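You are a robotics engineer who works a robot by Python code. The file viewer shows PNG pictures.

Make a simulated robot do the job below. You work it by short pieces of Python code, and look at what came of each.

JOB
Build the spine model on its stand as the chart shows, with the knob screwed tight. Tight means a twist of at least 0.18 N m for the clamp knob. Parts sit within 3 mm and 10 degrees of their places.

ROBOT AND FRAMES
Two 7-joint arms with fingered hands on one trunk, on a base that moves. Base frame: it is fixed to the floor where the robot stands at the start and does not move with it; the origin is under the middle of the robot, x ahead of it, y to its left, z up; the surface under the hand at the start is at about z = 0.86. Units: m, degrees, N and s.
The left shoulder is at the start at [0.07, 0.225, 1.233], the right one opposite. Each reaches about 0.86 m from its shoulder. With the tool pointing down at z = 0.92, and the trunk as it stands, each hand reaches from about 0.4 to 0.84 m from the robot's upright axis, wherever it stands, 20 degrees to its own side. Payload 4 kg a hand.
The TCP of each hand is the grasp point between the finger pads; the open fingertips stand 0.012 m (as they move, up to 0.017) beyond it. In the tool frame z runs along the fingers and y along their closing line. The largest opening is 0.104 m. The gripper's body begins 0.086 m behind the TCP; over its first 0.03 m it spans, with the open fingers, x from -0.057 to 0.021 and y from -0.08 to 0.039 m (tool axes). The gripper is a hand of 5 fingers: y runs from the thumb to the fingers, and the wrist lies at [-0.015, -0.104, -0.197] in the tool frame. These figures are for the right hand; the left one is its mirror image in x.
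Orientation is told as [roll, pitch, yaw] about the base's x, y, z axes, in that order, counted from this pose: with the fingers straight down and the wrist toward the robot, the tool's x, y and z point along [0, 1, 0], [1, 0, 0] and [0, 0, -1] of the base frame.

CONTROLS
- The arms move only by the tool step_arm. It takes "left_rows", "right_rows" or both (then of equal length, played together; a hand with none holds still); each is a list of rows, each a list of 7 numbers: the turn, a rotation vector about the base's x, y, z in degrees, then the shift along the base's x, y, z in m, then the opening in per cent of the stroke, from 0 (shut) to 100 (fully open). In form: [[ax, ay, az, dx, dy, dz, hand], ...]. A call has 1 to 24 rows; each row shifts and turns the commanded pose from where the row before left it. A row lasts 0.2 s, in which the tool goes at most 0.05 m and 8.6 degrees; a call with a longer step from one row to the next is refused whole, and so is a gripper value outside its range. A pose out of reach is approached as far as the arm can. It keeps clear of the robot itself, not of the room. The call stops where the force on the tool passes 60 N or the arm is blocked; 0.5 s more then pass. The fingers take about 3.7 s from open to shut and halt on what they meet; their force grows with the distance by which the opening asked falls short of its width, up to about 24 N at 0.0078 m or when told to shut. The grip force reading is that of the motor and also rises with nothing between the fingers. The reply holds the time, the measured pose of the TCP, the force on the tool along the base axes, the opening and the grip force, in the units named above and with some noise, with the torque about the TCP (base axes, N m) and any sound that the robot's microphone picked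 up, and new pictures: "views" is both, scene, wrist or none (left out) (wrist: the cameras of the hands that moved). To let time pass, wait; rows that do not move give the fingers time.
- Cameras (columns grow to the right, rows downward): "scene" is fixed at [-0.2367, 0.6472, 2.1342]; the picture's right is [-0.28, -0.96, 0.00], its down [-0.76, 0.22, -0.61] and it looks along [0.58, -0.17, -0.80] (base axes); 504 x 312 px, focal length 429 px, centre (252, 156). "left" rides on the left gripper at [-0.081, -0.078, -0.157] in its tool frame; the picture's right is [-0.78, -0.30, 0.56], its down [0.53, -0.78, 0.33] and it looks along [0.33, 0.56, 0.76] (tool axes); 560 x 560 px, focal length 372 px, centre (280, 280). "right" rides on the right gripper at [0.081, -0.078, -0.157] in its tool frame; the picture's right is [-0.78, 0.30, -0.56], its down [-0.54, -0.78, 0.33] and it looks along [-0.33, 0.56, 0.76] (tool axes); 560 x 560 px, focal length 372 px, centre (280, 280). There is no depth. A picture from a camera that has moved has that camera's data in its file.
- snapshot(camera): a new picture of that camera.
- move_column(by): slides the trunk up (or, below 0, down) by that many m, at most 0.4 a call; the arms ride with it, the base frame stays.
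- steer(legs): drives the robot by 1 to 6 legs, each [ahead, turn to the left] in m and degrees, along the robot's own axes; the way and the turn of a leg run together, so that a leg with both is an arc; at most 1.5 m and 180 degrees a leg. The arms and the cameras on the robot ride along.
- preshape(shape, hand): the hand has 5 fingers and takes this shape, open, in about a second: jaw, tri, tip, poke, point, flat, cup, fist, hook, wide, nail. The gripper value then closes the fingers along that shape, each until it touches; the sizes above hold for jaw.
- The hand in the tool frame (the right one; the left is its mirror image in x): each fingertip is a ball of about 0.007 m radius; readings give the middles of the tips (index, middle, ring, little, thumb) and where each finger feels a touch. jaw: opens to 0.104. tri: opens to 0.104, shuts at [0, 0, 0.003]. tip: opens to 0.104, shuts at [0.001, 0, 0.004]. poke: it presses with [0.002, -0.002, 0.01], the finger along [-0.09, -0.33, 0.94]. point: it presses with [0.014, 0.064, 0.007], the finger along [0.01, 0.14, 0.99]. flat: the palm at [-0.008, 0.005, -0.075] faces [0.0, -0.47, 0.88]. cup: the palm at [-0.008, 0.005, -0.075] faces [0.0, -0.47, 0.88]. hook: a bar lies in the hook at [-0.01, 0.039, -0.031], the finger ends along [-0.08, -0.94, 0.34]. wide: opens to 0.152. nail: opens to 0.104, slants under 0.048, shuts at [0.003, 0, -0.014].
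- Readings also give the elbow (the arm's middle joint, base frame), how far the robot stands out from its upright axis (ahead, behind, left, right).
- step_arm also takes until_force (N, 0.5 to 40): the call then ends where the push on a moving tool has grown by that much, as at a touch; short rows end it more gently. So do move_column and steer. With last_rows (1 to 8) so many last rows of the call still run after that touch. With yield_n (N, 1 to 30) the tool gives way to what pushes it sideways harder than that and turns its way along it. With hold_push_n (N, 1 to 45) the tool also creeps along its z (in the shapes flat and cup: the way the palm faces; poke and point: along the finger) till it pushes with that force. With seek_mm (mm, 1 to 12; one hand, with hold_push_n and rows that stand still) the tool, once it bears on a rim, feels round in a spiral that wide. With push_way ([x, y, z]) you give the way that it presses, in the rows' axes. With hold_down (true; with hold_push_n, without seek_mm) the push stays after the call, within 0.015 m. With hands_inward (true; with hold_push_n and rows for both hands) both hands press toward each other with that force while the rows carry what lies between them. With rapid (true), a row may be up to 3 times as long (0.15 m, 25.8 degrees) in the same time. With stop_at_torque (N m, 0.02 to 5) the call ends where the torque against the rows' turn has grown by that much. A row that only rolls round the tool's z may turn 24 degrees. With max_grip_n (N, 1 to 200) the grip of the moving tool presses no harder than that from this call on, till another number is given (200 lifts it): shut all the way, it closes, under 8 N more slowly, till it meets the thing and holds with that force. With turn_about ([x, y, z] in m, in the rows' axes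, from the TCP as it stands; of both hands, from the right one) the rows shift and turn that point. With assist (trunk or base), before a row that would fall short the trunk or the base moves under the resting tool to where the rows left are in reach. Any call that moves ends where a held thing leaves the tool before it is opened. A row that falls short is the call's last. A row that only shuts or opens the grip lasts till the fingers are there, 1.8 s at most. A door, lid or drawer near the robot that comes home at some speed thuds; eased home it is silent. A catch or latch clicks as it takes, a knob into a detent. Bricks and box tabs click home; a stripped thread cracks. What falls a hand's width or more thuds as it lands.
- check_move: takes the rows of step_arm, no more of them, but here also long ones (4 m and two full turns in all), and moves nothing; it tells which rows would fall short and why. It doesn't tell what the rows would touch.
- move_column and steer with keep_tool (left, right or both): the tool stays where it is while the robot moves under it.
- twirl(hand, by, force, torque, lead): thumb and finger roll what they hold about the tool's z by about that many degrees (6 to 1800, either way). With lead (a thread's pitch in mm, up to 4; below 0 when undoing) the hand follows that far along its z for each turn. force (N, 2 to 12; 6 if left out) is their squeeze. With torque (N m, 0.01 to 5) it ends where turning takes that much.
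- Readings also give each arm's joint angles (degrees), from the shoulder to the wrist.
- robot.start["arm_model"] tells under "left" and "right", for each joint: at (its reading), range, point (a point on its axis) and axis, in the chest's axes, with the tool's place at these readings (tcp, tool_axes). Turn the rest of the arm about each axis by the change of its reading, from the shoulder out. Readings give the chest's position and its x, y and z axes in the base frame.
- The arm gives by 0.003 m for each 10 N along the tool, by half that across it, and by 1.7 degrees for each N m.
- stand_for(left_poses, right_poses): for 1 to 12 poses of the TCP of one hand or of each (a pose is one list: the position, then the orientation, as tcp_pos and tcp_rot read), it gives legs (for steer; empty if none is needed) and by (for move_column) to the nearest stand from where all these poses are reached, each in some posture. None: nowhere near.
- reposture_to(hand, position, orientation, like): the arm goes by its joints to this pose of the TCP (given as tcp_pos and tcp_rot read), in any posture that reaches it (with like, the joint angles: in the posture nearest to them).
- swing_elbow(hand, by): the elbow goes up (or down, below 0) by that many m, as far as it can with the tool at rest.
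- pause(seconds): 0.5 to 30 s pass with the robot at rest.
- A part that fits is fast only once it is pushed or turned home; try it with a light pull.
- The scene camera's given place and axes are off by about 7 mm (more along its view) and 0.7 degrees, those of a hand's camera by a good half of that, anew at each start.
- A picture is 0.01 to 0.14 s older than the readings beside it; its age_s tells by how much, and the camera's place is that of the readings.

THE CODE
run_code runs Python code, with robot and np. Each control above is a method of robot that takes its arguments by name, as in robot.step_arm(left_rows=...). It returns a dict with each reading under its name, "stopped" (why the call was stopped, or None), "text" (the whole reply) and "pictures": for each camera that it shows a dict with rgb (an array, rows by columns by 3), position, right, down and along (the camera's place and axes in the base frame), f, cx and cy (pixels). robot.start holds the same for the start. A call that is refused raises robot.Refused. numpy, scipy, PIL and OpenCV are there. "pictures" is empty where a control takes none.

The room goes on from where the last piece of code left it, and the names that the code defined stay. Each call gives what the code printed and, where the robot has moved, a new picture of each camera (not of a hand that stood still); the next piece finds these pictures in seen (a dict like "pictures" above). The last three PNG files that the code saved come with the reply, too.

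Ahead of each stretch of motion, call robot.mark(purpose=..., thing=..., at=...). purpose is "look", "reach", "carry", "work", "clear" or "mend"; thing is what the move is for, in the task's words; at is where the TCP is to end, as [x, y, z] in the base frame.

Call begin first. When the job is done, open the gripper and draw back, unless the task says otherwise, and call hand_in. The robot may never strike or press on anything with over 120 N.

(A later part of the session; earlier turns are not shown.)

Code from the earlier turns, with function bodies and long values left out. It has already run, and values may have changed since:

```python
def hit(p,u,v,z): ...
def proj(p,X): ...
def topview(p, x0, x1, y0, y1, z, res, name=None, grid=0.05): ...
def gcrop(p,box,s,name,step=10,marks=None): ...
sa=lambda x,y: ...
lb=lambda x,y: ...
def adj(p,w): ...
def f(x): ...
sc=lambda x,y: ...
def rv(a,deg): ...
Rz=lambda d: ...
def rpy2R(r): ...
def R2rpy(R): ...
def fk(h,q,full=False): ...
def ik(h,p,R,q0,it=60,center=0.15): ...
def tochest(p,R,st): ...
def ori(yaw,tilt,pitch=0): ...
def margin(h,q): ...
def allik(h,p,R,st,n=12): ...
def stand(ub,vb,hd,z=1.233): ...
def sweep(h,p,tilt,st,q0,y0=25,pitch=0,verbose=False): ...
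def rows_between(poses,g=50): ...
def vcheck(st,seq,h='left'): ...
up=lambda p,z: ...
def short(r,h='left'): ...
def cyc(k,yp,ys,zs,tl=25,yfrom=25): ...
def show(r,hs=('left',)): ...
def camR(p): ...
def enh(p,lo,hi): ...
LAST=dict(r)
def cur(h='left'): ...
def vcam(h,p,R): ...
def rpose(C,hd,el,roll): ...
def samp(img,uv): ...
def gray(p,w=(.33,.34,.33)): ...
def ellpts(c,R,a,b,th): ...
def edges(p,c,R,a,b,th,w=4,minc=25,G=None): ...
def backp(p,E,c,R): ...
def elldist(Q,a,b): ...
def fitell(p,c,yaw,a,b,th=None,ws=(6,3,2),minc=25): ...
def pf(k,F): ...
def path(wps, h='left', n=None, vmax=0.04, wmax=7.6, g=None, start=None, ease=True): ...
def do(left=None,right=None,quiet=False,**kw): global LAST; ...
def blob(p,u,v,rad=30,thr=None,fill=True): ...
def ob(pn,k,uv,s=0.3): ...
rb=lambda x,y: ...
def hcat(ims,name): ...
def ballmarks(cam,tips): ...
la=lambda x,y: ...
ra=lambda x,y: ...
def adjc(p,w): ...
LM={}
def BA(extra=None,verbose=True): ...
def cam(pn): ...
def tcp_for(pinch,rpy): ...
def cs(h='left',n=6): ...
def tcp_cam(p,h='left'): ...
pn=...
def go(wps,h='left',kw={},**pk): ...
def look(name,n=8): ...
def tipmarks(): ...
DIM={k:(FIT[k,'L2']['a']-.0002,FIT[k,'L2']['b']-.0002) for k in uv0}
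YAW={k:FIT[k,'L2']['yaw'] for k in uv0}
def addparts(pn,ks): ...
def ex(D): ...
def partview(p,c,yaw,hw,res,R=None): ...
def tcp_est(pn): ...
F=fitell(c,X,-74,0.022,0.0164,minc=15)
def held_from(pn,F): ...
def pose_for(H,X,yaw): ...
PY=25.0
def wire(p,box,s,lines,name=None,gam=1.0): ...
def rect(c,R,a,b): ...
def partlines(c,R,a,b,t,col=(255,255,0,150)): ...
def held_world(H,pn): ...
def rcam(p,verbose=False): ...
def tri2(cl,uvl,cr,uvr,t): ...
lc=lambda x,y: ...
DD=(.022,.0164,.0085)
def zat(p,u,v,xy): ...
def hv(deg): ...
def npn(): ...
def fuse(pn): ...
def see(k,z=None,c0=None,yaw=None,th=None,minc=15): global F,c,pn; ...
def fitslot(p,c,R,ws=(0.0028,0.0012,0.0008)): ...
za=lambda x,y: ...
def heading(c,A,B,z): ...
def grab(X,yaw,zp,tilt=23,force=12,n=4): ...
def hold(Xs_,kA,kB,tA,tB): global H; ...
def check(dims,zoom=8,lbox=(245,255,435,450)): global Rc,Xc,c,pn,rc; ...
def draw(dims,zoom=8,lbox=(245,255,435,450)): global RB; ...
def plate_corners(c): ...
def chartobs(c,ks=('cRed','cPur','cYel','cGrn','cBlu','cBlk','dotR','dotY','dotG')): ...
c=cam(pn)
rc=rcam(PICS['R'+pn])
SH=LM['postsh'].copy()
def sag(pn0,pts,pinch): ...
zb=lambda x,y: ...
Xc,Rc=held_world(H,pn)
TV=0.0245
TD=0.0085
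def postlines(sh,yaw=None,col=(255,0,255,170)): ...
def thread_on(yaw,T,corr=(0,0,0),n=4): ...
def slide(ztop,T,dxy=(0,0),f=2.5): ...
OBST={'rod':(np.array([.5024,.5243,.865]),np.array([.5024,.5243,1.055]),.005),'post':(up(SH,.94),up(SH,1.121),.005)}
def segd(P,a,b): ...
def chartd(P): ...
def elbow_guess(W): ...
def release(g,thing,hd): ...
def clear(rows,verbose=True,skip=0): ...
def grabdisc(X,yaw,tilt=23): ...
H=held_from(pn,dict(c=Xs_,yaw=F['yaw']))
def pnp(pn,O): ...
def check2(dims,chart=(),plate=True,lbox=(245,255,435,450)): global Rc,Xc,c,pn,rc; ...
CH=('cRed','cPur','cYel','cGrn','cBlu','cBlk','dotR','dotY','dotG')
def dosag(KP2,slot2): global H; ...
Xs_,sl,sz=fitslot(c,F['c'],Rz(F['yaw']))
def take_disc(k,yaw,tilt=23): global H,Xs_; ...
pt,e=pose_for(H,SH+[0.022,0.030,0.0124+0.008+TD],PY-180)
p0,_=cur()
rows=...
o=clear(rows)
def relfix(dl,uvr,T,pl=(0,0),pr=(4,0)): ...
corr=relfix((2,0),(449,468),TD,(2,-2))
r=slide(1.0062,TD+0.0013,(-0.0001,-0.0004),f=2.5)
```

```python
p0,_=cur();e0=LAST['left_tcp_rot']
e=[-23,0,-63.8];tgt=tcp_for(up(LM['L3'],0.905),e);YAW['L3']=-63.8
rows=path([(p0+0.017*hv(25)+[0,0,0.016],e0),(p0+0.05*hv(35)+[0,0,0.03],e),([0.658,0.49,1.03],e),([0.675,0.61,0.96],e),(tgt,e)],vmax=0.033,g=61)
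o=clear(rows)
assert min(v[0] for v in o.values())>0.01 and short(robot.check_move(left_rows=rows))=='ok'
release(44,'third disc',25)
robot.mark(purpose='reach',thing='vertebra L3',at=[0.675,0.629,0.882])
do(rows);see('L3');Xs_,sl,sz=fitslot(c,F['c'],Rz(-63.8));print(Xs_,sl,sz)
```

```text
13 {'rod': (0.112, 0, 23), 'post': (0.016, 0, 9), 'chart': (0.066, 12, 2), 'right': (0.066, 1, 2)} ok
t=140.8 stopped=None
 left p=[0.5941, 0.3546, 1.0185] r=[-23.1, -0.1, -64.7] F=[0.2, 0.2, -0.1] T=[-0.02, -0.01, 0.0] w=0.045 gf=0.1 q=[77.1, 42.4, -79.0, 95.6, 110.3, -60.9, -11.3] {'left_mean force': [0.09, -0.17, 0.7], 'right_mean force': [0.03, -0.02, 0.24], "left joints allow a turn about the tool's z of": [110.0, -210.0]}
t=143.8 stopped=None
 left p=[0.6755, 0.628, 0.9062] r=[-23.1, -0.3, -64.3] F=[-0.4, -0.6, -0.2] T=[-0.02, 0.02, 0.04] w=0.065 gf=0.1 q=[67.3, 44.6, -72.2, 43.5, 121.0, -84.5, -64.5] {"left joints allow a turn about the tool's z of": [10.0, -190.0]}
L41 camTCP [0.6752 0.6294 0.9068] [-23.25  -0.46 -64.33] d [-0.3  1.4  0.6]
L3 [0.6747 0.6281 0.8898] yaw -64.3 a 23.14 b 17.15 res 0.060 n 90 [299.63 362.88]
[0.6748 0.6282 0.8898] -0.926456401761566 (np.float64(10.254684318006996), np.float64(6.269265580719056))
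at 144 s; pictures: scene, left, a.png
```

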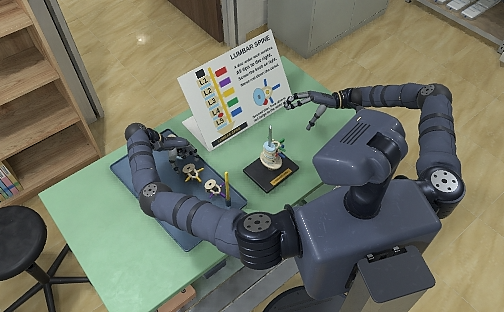

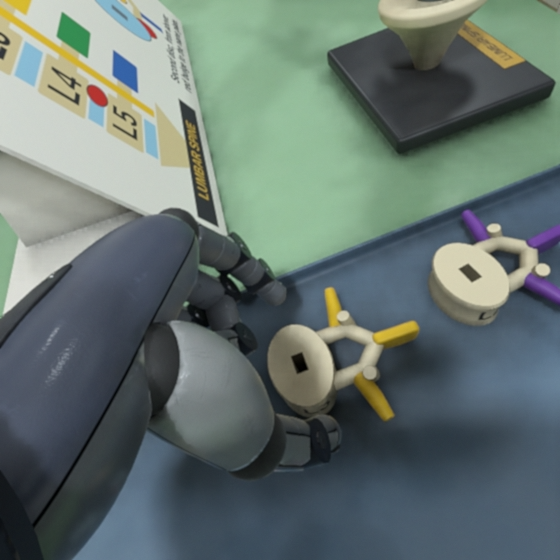

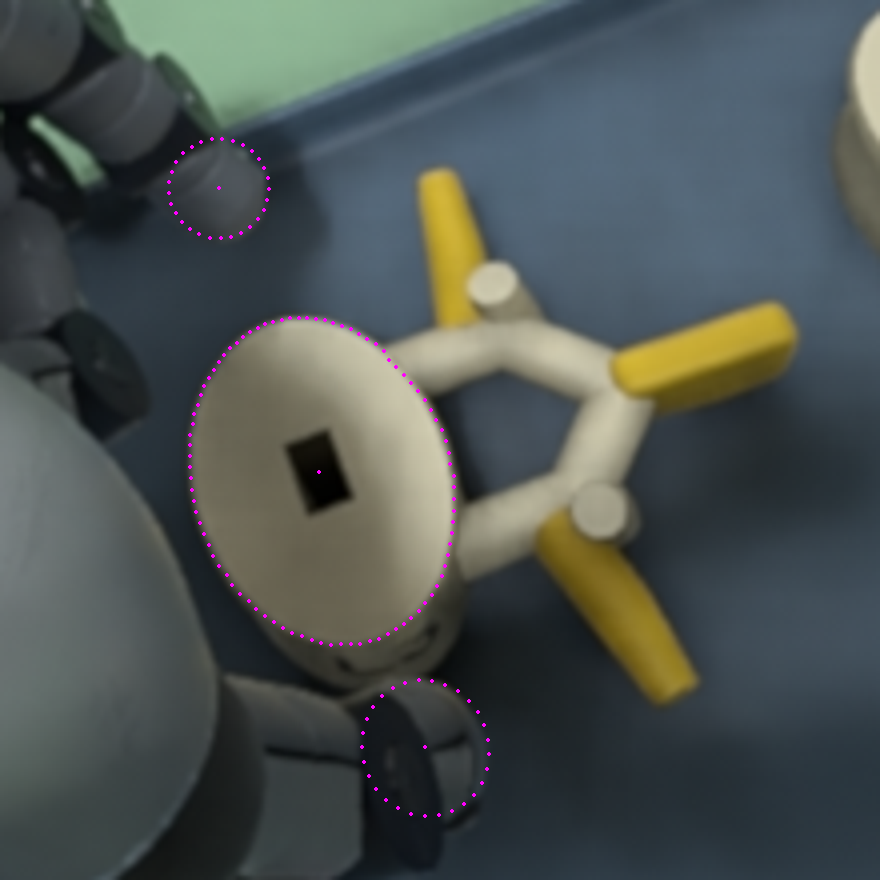

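```python
LM['L3']=Xs_;r=grab(Xs_,-64.3,0.879)
see('L3');Xs_,sl,sz=fitslot(c,F['c'],Rz(F['yaw']));print(Xs_,sl,sz)
```

```text
t=146.8 stopped=None
 left p=[0.6766, 0.6281, 0.8818] r=[-22.8, 0.1, -63.7] F=[-0.5, 0.2, -0.7] T=[0.02, -0.04, -0.05] w=0.0403 gf=11.5 q=[65.2, 42.6, -71.8, 40.1, 120.2, -83.1, -67.0] {'left_mean force': [0.05, 0.39, 0.22], 'left_touch': [[-0.0006, 0.0228, 0.0057], None, None, None, [-0.0012, -0.0251, 0.0042]], 'right_mean force': [-0.21, 0.19, 0.16], "left joints allow a turn about the tool's z of": [10.0, -180.0]}
L42 camTCP [0.676  0.6288 0.8814] [-22.75   0.03 -63.77] d [-0.6  0.7 -0.4]
L3 [0.673  0.6281 0.8898] yaw -62.9 a 23.34 b 17.18 res 0.058 n 90 [296.65 346.57]
[0.6729 0.628  0.8898] -0.27410549961916664 (np.float64(10.364030470013915), np.float64(6.339475636849964))
at 147 s; pictures: scene, left, a.png
```

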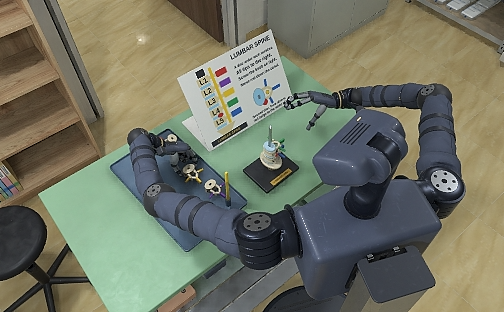

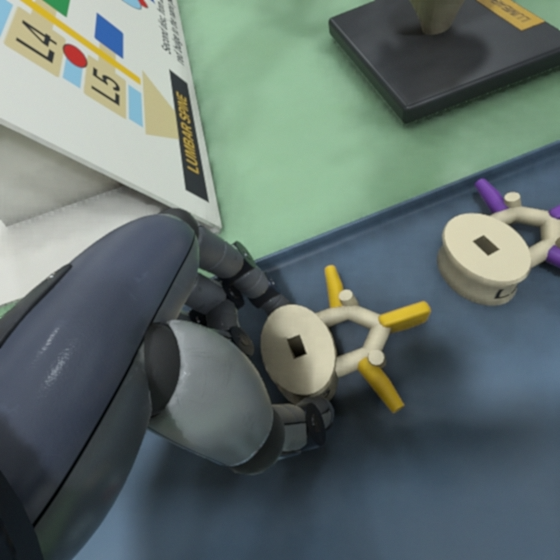

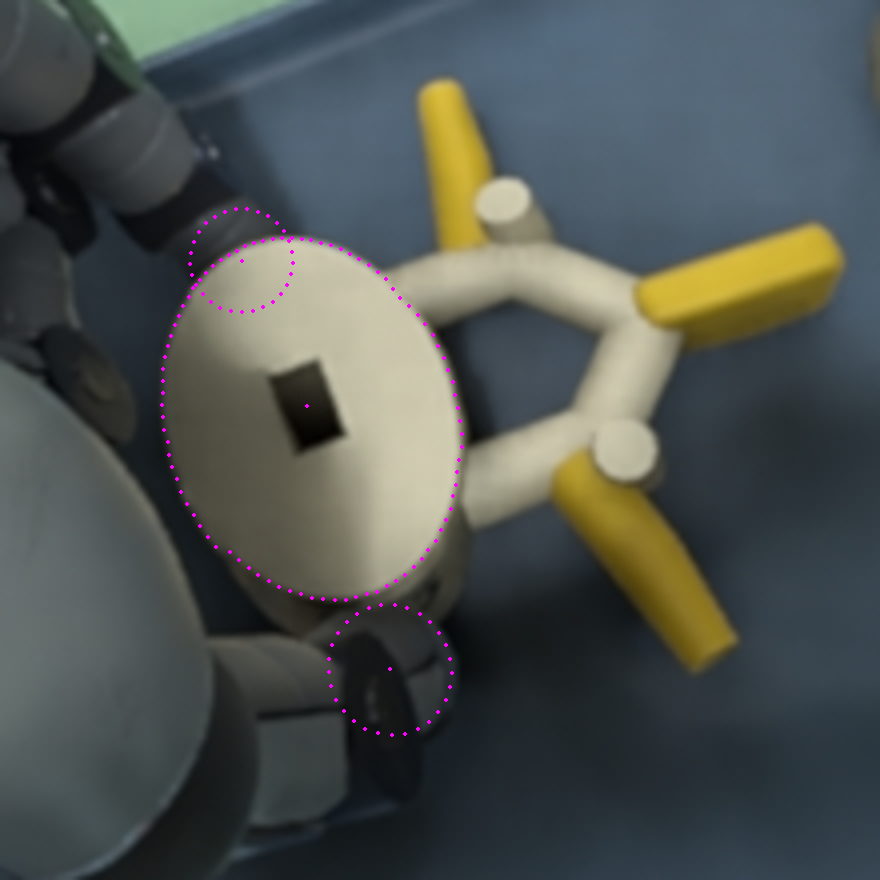

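```python
KP=[(625,450),(503,201),(716,654),(440,84),(825,243)]
hold(Xs_,*KP[:4]);H0=dict(H);pn0=pn;uvs0=proj(c,Xs_)
pt,e=pose_for(H,SH+0.028*hv(72)+[0,0,0.0124+0.008+TV],PY);print(pt,e)
p0,_=cur()
rows=path([(p0+[0,0,0.04],[-23,0,-62]),([0.655,0.58,1.07],[-23,0,-27]),([0.625,0.465,1.152],[-23,0,10]),(pt,e)],vmax=0.035,wmax=6.5)
o=clear(rows);assert o['rod'][0]>0.03 and short(robot.check_move(left_rows=rows))=='ok'
robot.mark(purpose='carry',thing='vertebra L3',at=[0.591,0.357,1.032])
do(rows)
check2((*DIM['L3'],TV),CH)
```

```text
(np.float64(-63.73956256405368), np.float64(0.03506022993127906)) (np.float64(-63.857112450082724), np.float64(0.08105371026127069))
[-0.006  -0.0007 -0.0059]
[0.5989 0.3852 1.1456] [-22.7453   0.0323  25.0452]
17 {'rod': (0.107, 10, 1), 'post': (0.021, 16, 1), 'chart': (0.06, 0, 2), 'right': (0.157, 16, 0)} ok
t=150.7 stopped=None
 left p=[0.5989, 0.3855, 1.1453] r=[-22.7, 0.2, 24.7] F=[0.5, 0.2, 0.0] T=[0.03, 0.02, -0.03] w=0.04 gf=12.1 q=[97.8, 43.3, -80.1, 127.3, 61.7, -92.1, 114.5] {'left_touch': [[-0.0011, 0.0229, 0.0054], None, None, None, [-0.0013, -0.0244, 0.0033]], "left joints allow a turn about the tool's z of": [260.0, -70.0]}
L43 camTCP [0.6    0.3872 1.1457] [-22.59   0.03  24.6 ] d [1.1 1.7 0.4]
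rcam [-0.91  0.73  0.  ] 0.1
pnp [-0.07 -0.54  0.37  0.05  0.09 -2.31] [[-0.0, -0.2], [0.1, -0.2], [0.2, 0.0], [-0.2, 0.2], [-0.2, 0.1], [-0.1, 0.1], [-0.2, 0.1], [-0.1, 0.1], [-0.1, 0.1], [0.0, 0.0], [0.1, -0.1], [0.1, 0.0], [0.1, -0.1]]
part-post [ 9.53 28.16 45.08] yaw 24.66
rbox (np.int64(85), np.int64(57), np.int64(185), np.int64(157))
at 151 s; pictures: scene, left, a.png, b.png
```

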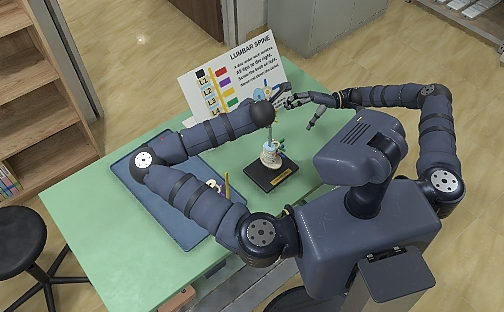

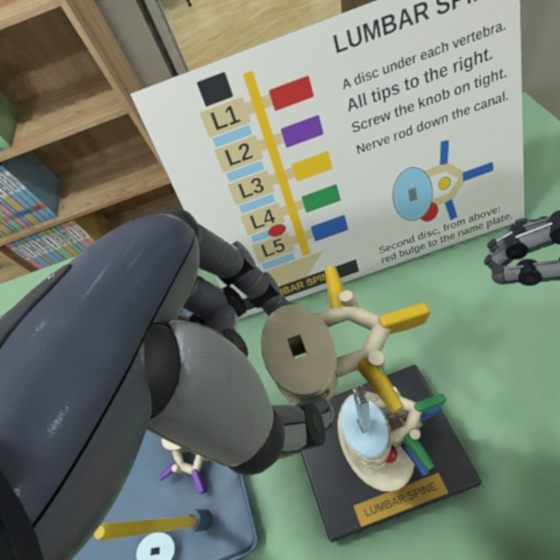

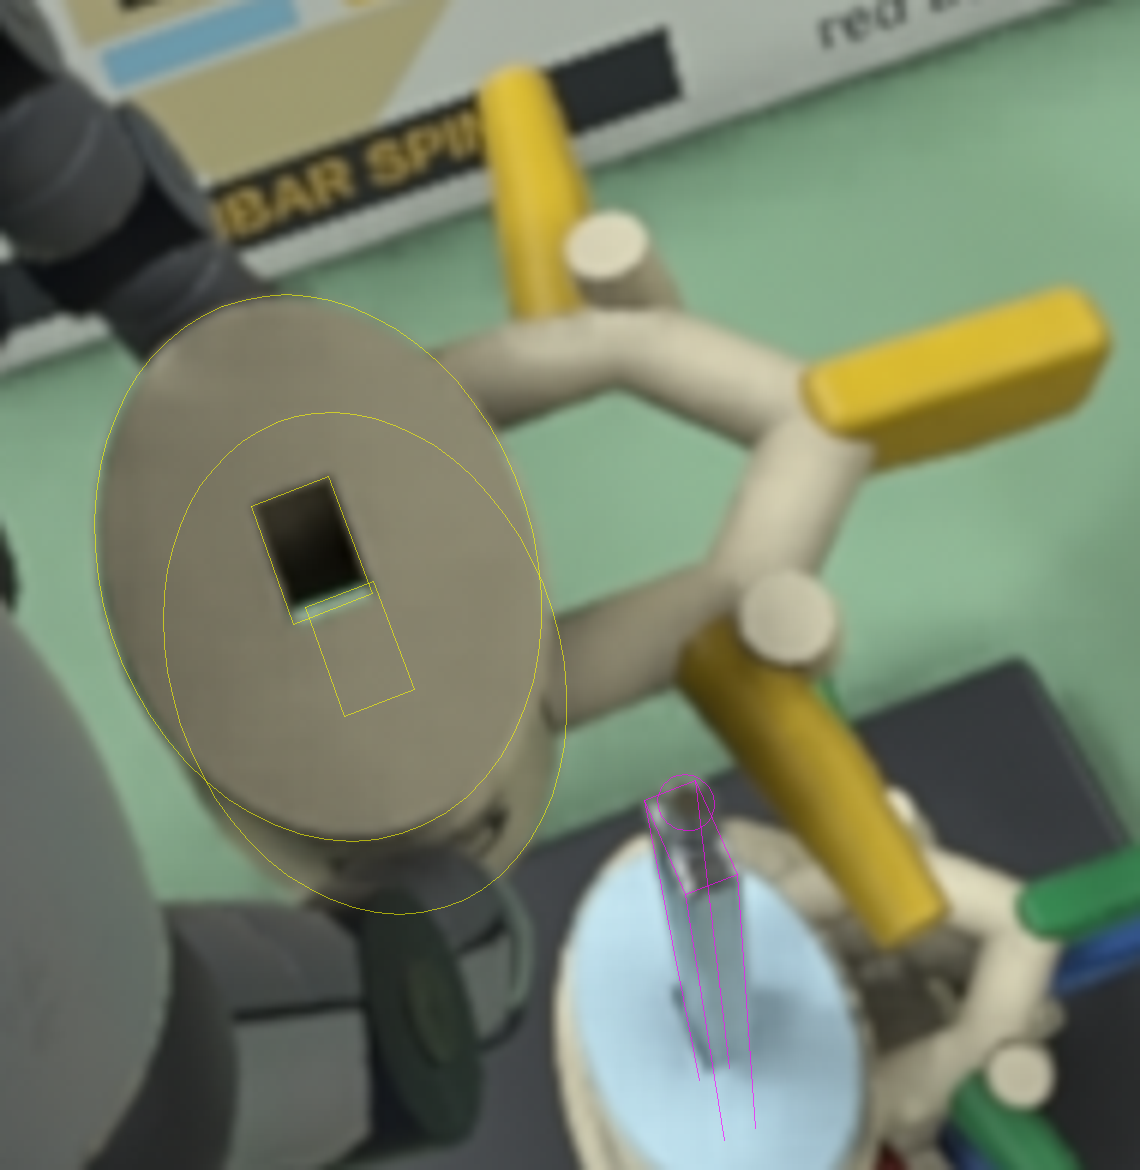

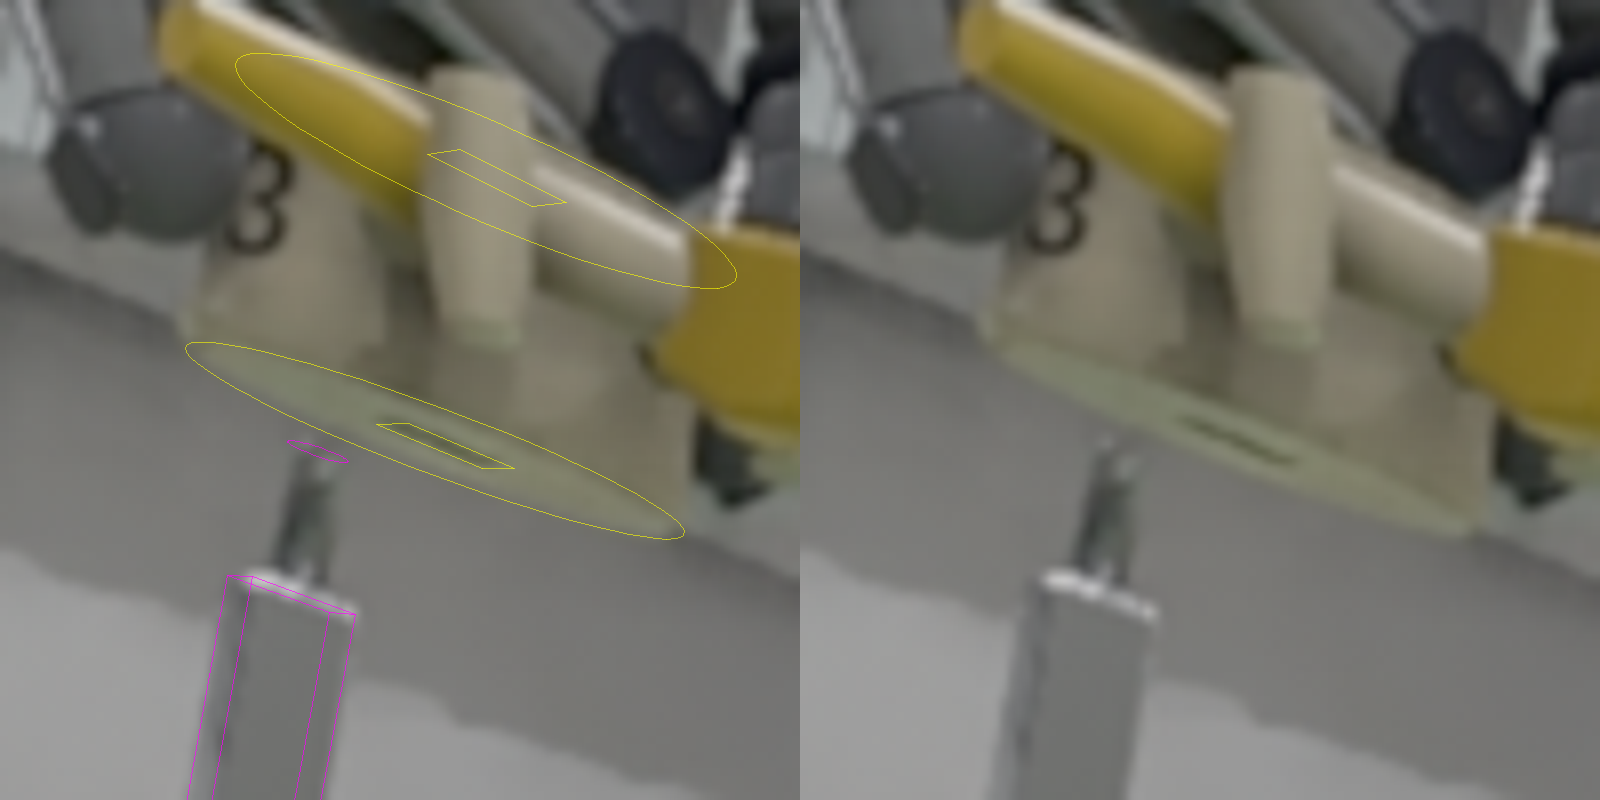

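```python
H=dict(c=H0['c'],R=rv([0,1,0],1.8)@H0['R']);Xc,Rc=held_world(H,pn)
corr=relfix((0,0),(441,442),TV,(1,-1))
corr[:2]*=0.7
r=thread_on(PY,TV,corr)
check2((*DIM['L3'],TV),CH)
```

```text
corr [-0.3721  0.007   0.3082] [array([-0.04,  0.44]), array([ 0.29, -0.  ])] [array([-0.  , -0.22]), array([-0.18, -0.01])]
[ -9.1802 -28.3983  -4.5886] [-24.5453   0.0323  25.0452]
t=151.8 stopped=None
 left p=[0.5905, 0.3568, 1.1408] r=[-24.5, 0.3, 25.1] F=[-0.2, 0.5, -0.6] T=[0.0, -0.02, 0.01] w=0.0401 gf=11.6 q=[96.8, 38.7, -80.2, 128.2, 59.6, -93.9, 120.5] {'left_touch': [[-0.0012, 0.0235, 0.0052], None, None, None, [-0.0011, -0.0246, 0.0034]], "left joints allow a turn about the tool's z of": [270.0, -60.0]}
t=155.9 stopped=None
 left p=[0.5909, 0.3574, 1.0903] r=[-24.6, 0.2, 25.1] F=[1.1, 0.0, 0.2] T=[0.0, 0.0, -0.03] w=0.0396 gf=12.3 q=[91.9, 39.4, -85.4, 130.1, 51.7, -90.9, 123.4] {'left_touch': [[-0.0011, 0.0237, 0.005], None, None, None, [-0.0013, -0.0253, 0.0025]], "left joints allow a turn about the tool's z of": [80.0, -60.0]}
L44 camTCP [0.5894 0.3583 1.0918] [-24.71   0.1   25.09] d [-1.5  0.9  1.5]
rcam [-0.44  0.48  0.03] 0.09
pnp [ 0.25 -0.12  0.16 -1.22  0.8  -0.4 ] [[-0.2, -0.3], [0.2, -0.2], [0.2, 0.0], [-0.2, 0.3], [-0.1, 0.1], [-0.1, 0.1], [-0.1, 0.1], [-0.1, 0.1], [-0.0, 0.2], [0.1, 0.0], [0.1, -0.1], [0.1, 0.0], [0.1, -0.0]]
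part-post [-0.38 -0.46 -9.51] yaw 25.06
rbox (np.int64(56), np.int64(125), np.int64(156), np.int64(225))
at 156 s; pictures: scene, left, a.png, b.png
```

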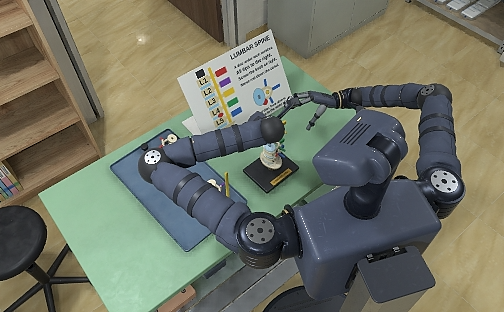

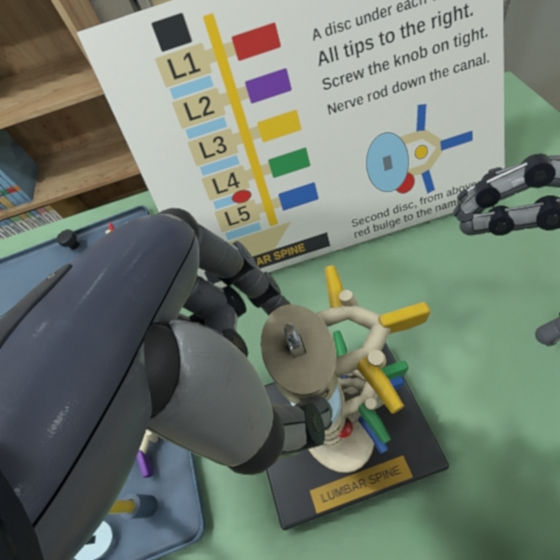

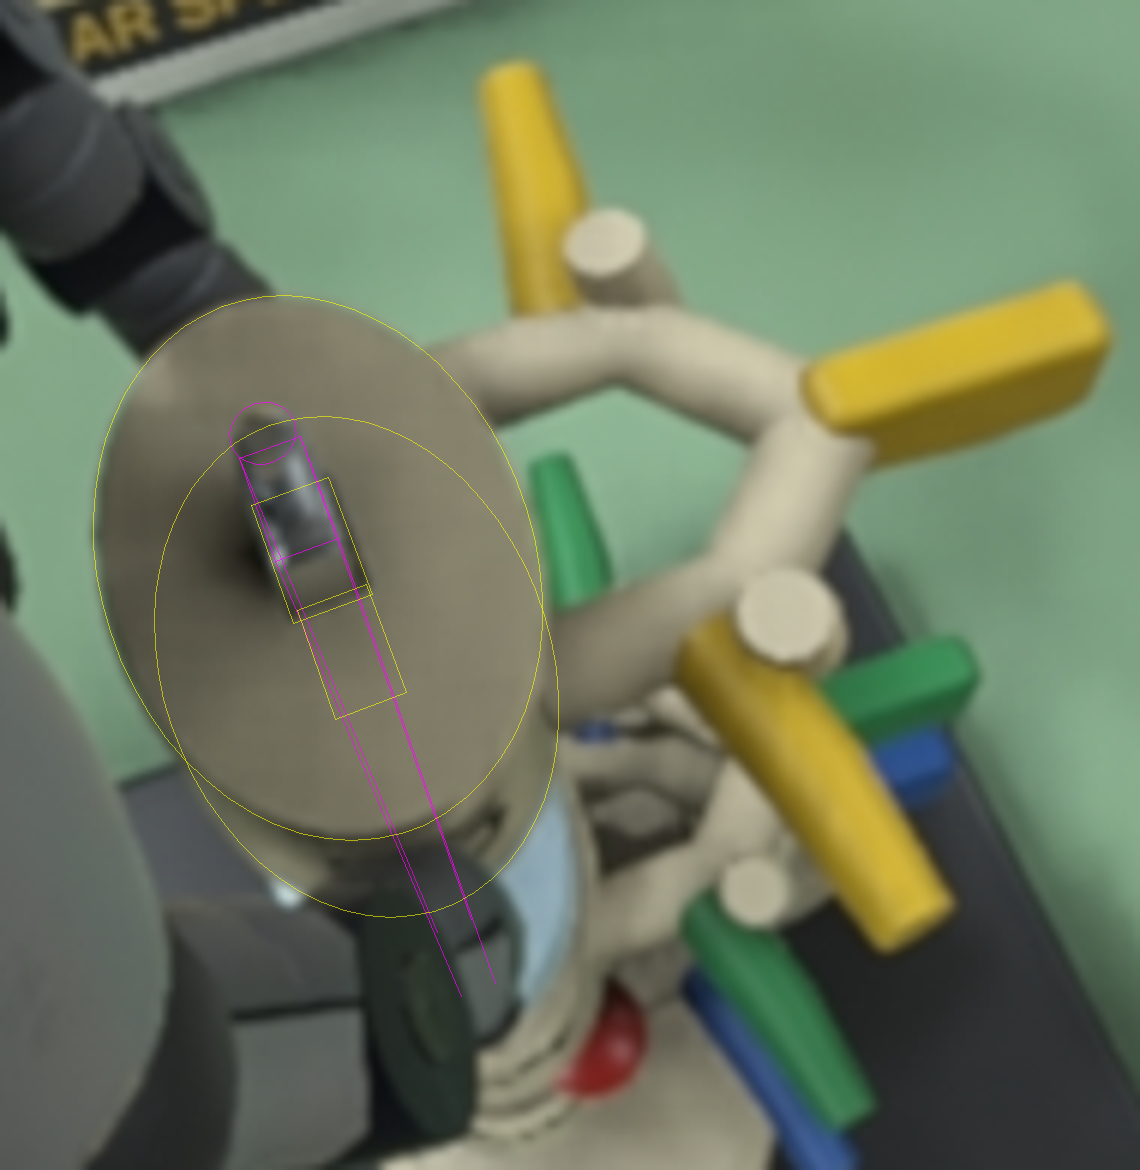

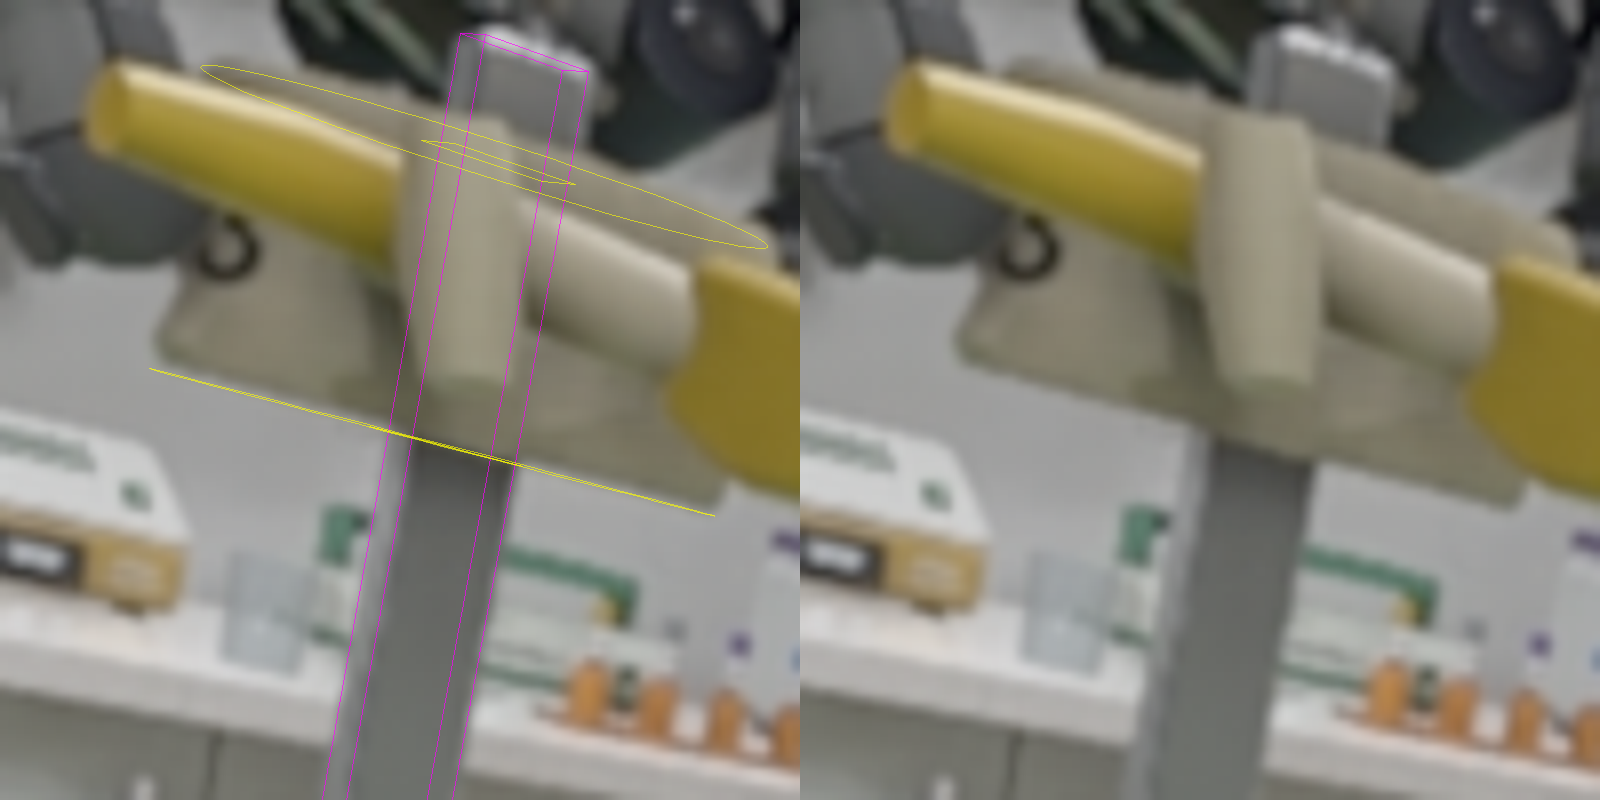

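```python
r=slide(1.0155,TV,(0,0.0003),f=3);check((*DIM['L3'],TV));print(Xc)
p0,_=cur();e0=LAST['left_tcp_rot']
e=[-23,0,14];tgt=tcp_for(up(LM['dB'],0.890),e);YAW['dB']=-76
rows=path([(p0+0.02*hv(114)+[0,0,0.018],e0),(p0+0.055*hv(112)+[0,0,0.045],[-24,0,24]),([0.575,0.53,1.09],[-23,0,20]),([0.545,0.605,1.01],[-23,0,16]),([0.482,0.583,0.925],e),(tgt,e)],vmax=0.033)
for i,row in enumerate(rows): row[6]=58 if i<3 else 46
o=clear(rows)
```

```text
dz 0.059005159698989784
t=160.0 stopped=stopped in row 13 (left hand): the force on the tool changed by as much as was asked; the commanded pose now lies on the row's line, as far along as the tool got
 left p=[0.5893, 0.3569, 1.0325] r=[-24.6, 0.3, 25.1] F=[1.0, -0.6, 0.8] T=[0.04, 0.01, -0.01] w=0.0403 gf=11.8 q=[84.8, 39.6, -90.7, 130.1, 41.1, -87.7, 125.8] {'left_touch': [[-0.0025, 0.0229, 0.0053], None, None, None, [-0.0017, -0.0245, 0.0041]], "left joints allow a turn about the tool's z of": [360.0, -60.0], 'stopped in row 13 (left hand)': "the force on the tool changed by as much as was asked; the commanded pose now lies on the row's line, as far along as the tool got"}
L45 camTCP [0.5909 0.359  1.0317] [-24.73   0.14  25.08] d [ 1.6  2.1 -0.8]
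rcam [-0.51  0.16  0.03] 0.1
part-post [ -0.6   -0.04 -68.1 ] yaw 25.04
rbox (np.int64(41), np.int64(206), np.int64(141), np.int64(306))
[0.5904 0.3553 1.0404]
16 {'rod': (0.029, 7, 1), 'post': (0.017, 0, 9), 'chart': (0.207, 8, 0), 'right': (0.12, 0, 0)} ok
at 160 s; pictures: scene, left, a.png, b.png
```

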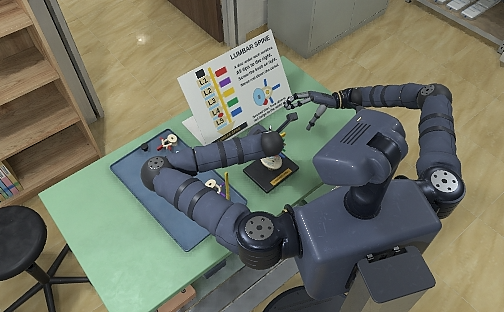

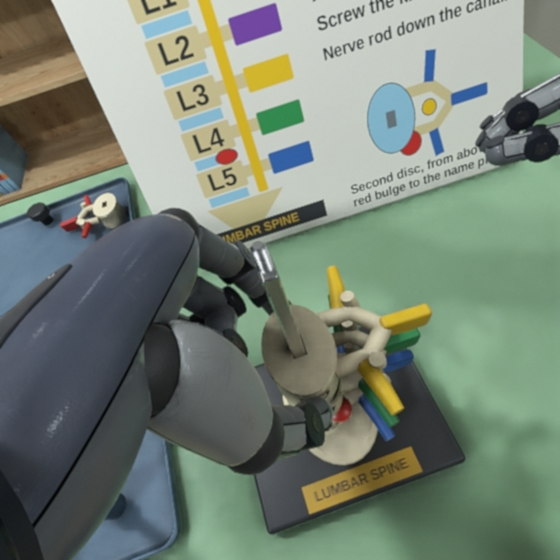

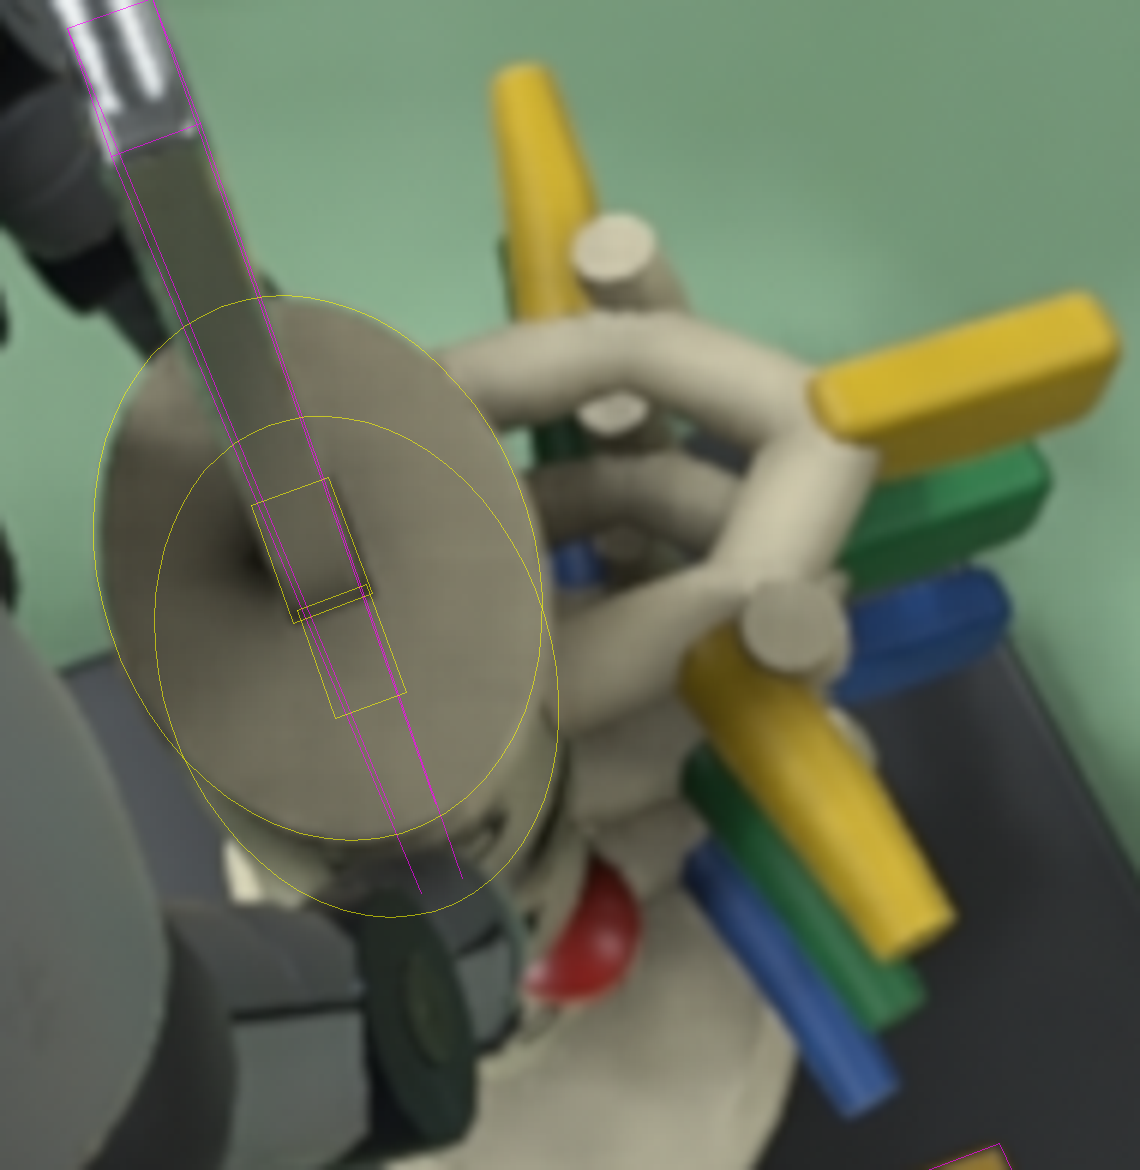

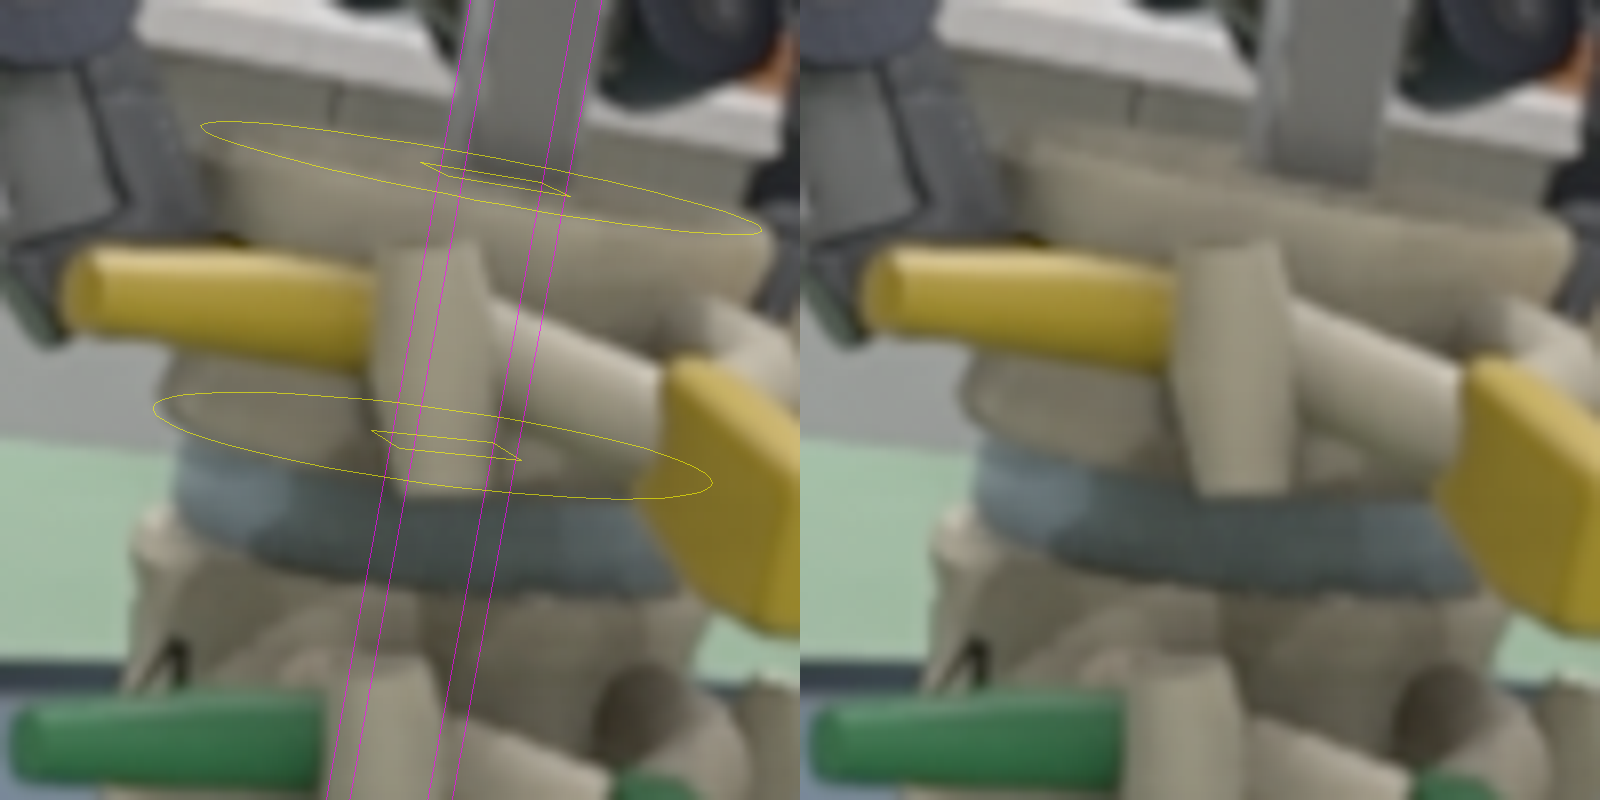

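```python
rows=path([(p0+0.02*hv(114)+[0,0,0.018],e0),(p0+0.055*hv(110)+[0,0,0.045],[-24,0,24]),([0.582,0.54,1.092],[-23,0,20]),([0.548,0.615,1.01],[-23,0,16]),([0.482,0.587,0.925],e),(tgt,e)],vmax=0.033)
for i,row in enumerate(rows): row[6]=58 if i<3 else 46
o=clear(rows);assert o['rod'][0]>0.028 and short(robot.check_move(left_rows=rows))=='ok'
release(58,'vertebra L3',115)
robot.mark(purpose='reach',thing='fourth disc',at=[0.470,0.574,0.877])
do(rows);see('dB');Xs_,sl,sz=fitslot(c,F['c'],Rz(F['yaw']));print(Xs_,sl,sz)
```

```text
16 {'rod': (0.038, 7, 1), 'post': (0.017, 0, 9), 'chart': (0.204, 7, 0), 'right': (0.12, 0, 0)} ok
t=161.5 stopped=None
 left p=[0.5882, 0.3581, 1.0307] r=[-24.6, 0.3, 25.1] F=[0.6, 1.1, -0.5] T=[-0.01, -0.01, 0.0] w=0.0621 gf=0.1 q=[84.8, 39.5, -90.7, 130.2, 41.1, -87.9, 126.0] {'left_mean force': [0.05, 0.13, 0.34], 'right_mean force': [-0.16, 0.09, 0.07], "left joints allow a turn about the tool's z of": [360.0, -60.0]}
t=165.1 stopped=None
 left p=[0.4706, 0.5748, 0.8918] r=[-23.1, -0.2, 14.3] F=[-0.7, -0.4, 0.1] T=[-0.02, 0.0, 0.0] w=0.0471 gf=0.1 q=[65.6, 91.9, -109.6, 137.9, 6.2, -37.9, 111.0] {"left joints allow a turn about the tool's z of": [340.0, -90.0]}
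L46 camTCP [0.4705 0.5765 0.8921] [-23.11  -0.32  14.28] d [-0.1  1.7  0.3]
dB [0.4696 0.5737 0.8737] yaw -75.5 a 21.85 b 16.25 res 0.060 n 90 [303.55 365.96]
[0.4697 0.5735 0.8737] 0.15125661783377004 (np.float64(10.20880485753451), np.float64(6.365096388635229))
at 165 s; pictures: scene, left, a.png
```

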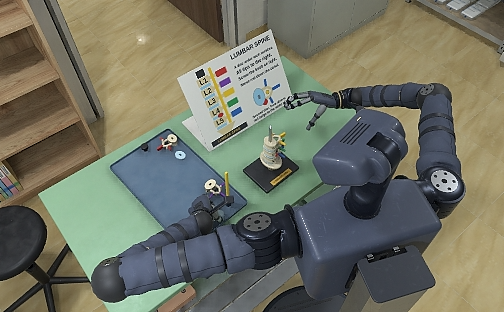

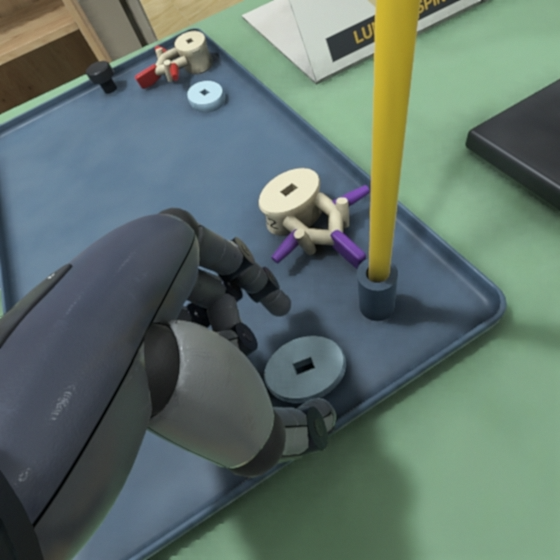

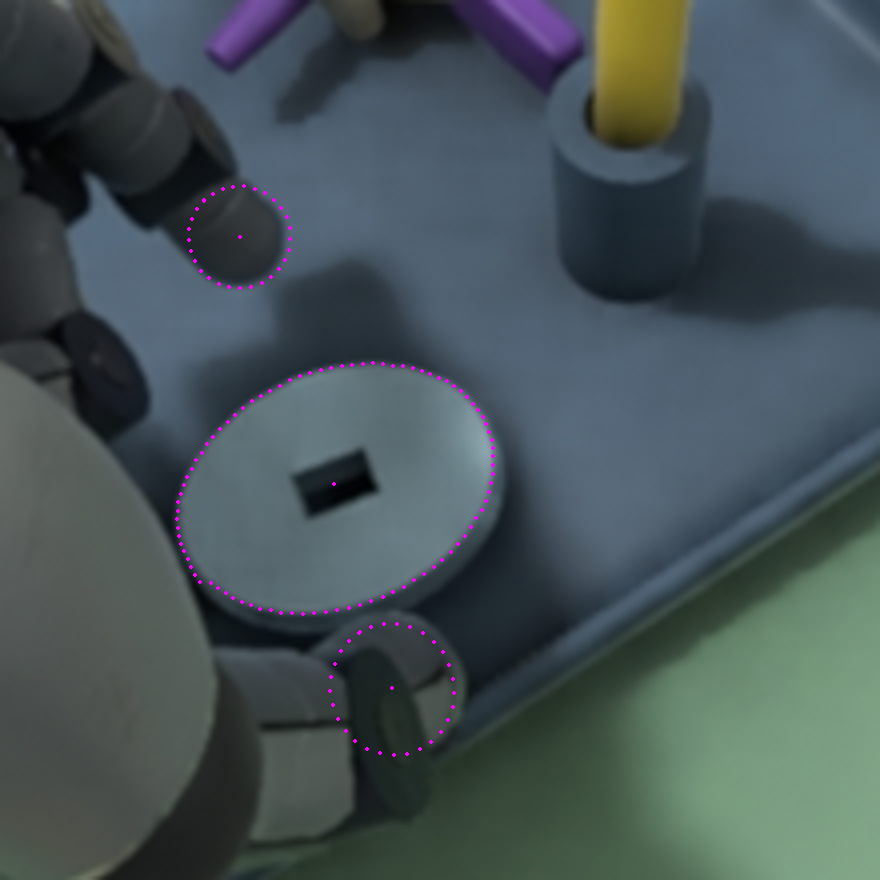

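```python
for z in (0.871,0.875,0.879):
    A=(hit(c,*za(520,668),z)-F['c'])@Rz(14.5);B=(hit(c,*za(820,462),z)-F['c'])@Rz(14.5)
    print(z,A,B,'rim at thumb',A[0]+(B[0]-A[0])*(0-A[1])/(B[1]-A[1]),A[0]+(B[0]-A[0])*(-0.007-A[1])/(B[1]-A[1]))
print(hit(c,*za(630,125),0.895),hit(c,*za(630,252),0.8655))
```

```text
0.871 [-0.0298 -0.0137 -0.0027] [-0.0196 -0.0591 -0.0027] rim at thumb -0.03282087508577837 -0.031253941568836686
0.875 [-0.0306 -0.0135  0.0013] [-0.0206 -0.058   0.0013] rim at thumb -0.033632996374883366 -0.03206606285794169
0.879 [-0.0315 -0.0134  0.0053] [-0.0217 -0.0569  0.0053] rim at thumb -0.03444511766398845 -0.03287818414704676
[0.505  0.5281 0.895 ] [0.5014 0.5285 0.8655]
at 165 s; pictures: none, as the robot has not moved
```

```python
LM['dB']=F['c'];YAW['dB']=F['yaw'];OBST['rod']=(np.array([.503,.528,.865]),np.array([.5024,.5243,1.055]),.006)
p_,R_=tcp_est(pn);e=[-23,0,-20];tgt=tcp_for(up(F['c'],0.887),e)
rows=path([(tgt,e)],start=(p_,R2rpy(R_)),g=42,n=6);o=clear(rows);assert o['rod'][0]>0.015
do(rows);see('dB')
```

```text
6 {'rod': (0.017, 5, 0), 'post': (0.209, 5, 2), 'chart': (0.219, 4, 2), 'right': (0.358, 5, 4)} ok
t=166.6 stopped=None
 left p=[0.4716, 0.5744, 0.8889] r=[-22.9, 0.5, -20.4] F=[0.0, -0.2, 0.2] T=[0.04, 0.02, -0.01] w=0.0444 gf=0.0 q=[60.4, 91.0, -96.7, 124.1, 85.5, -19.1, 12.6] {"left joints allow a turn about the tool's z of": [0.0, 0.0]}
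L47 camTCP [0.4703 0.5734 0.8895] [-22.95   0.25 -20.43] d [-1.3 -1.   0.6]
dB [0.4707 0.5734 0.8737] yaw -77.7 a 22.05 b 16.30 res 0.087 n 90 [299.87 362.2 ]
at 167 s; pictures: scene, left, a.png
```

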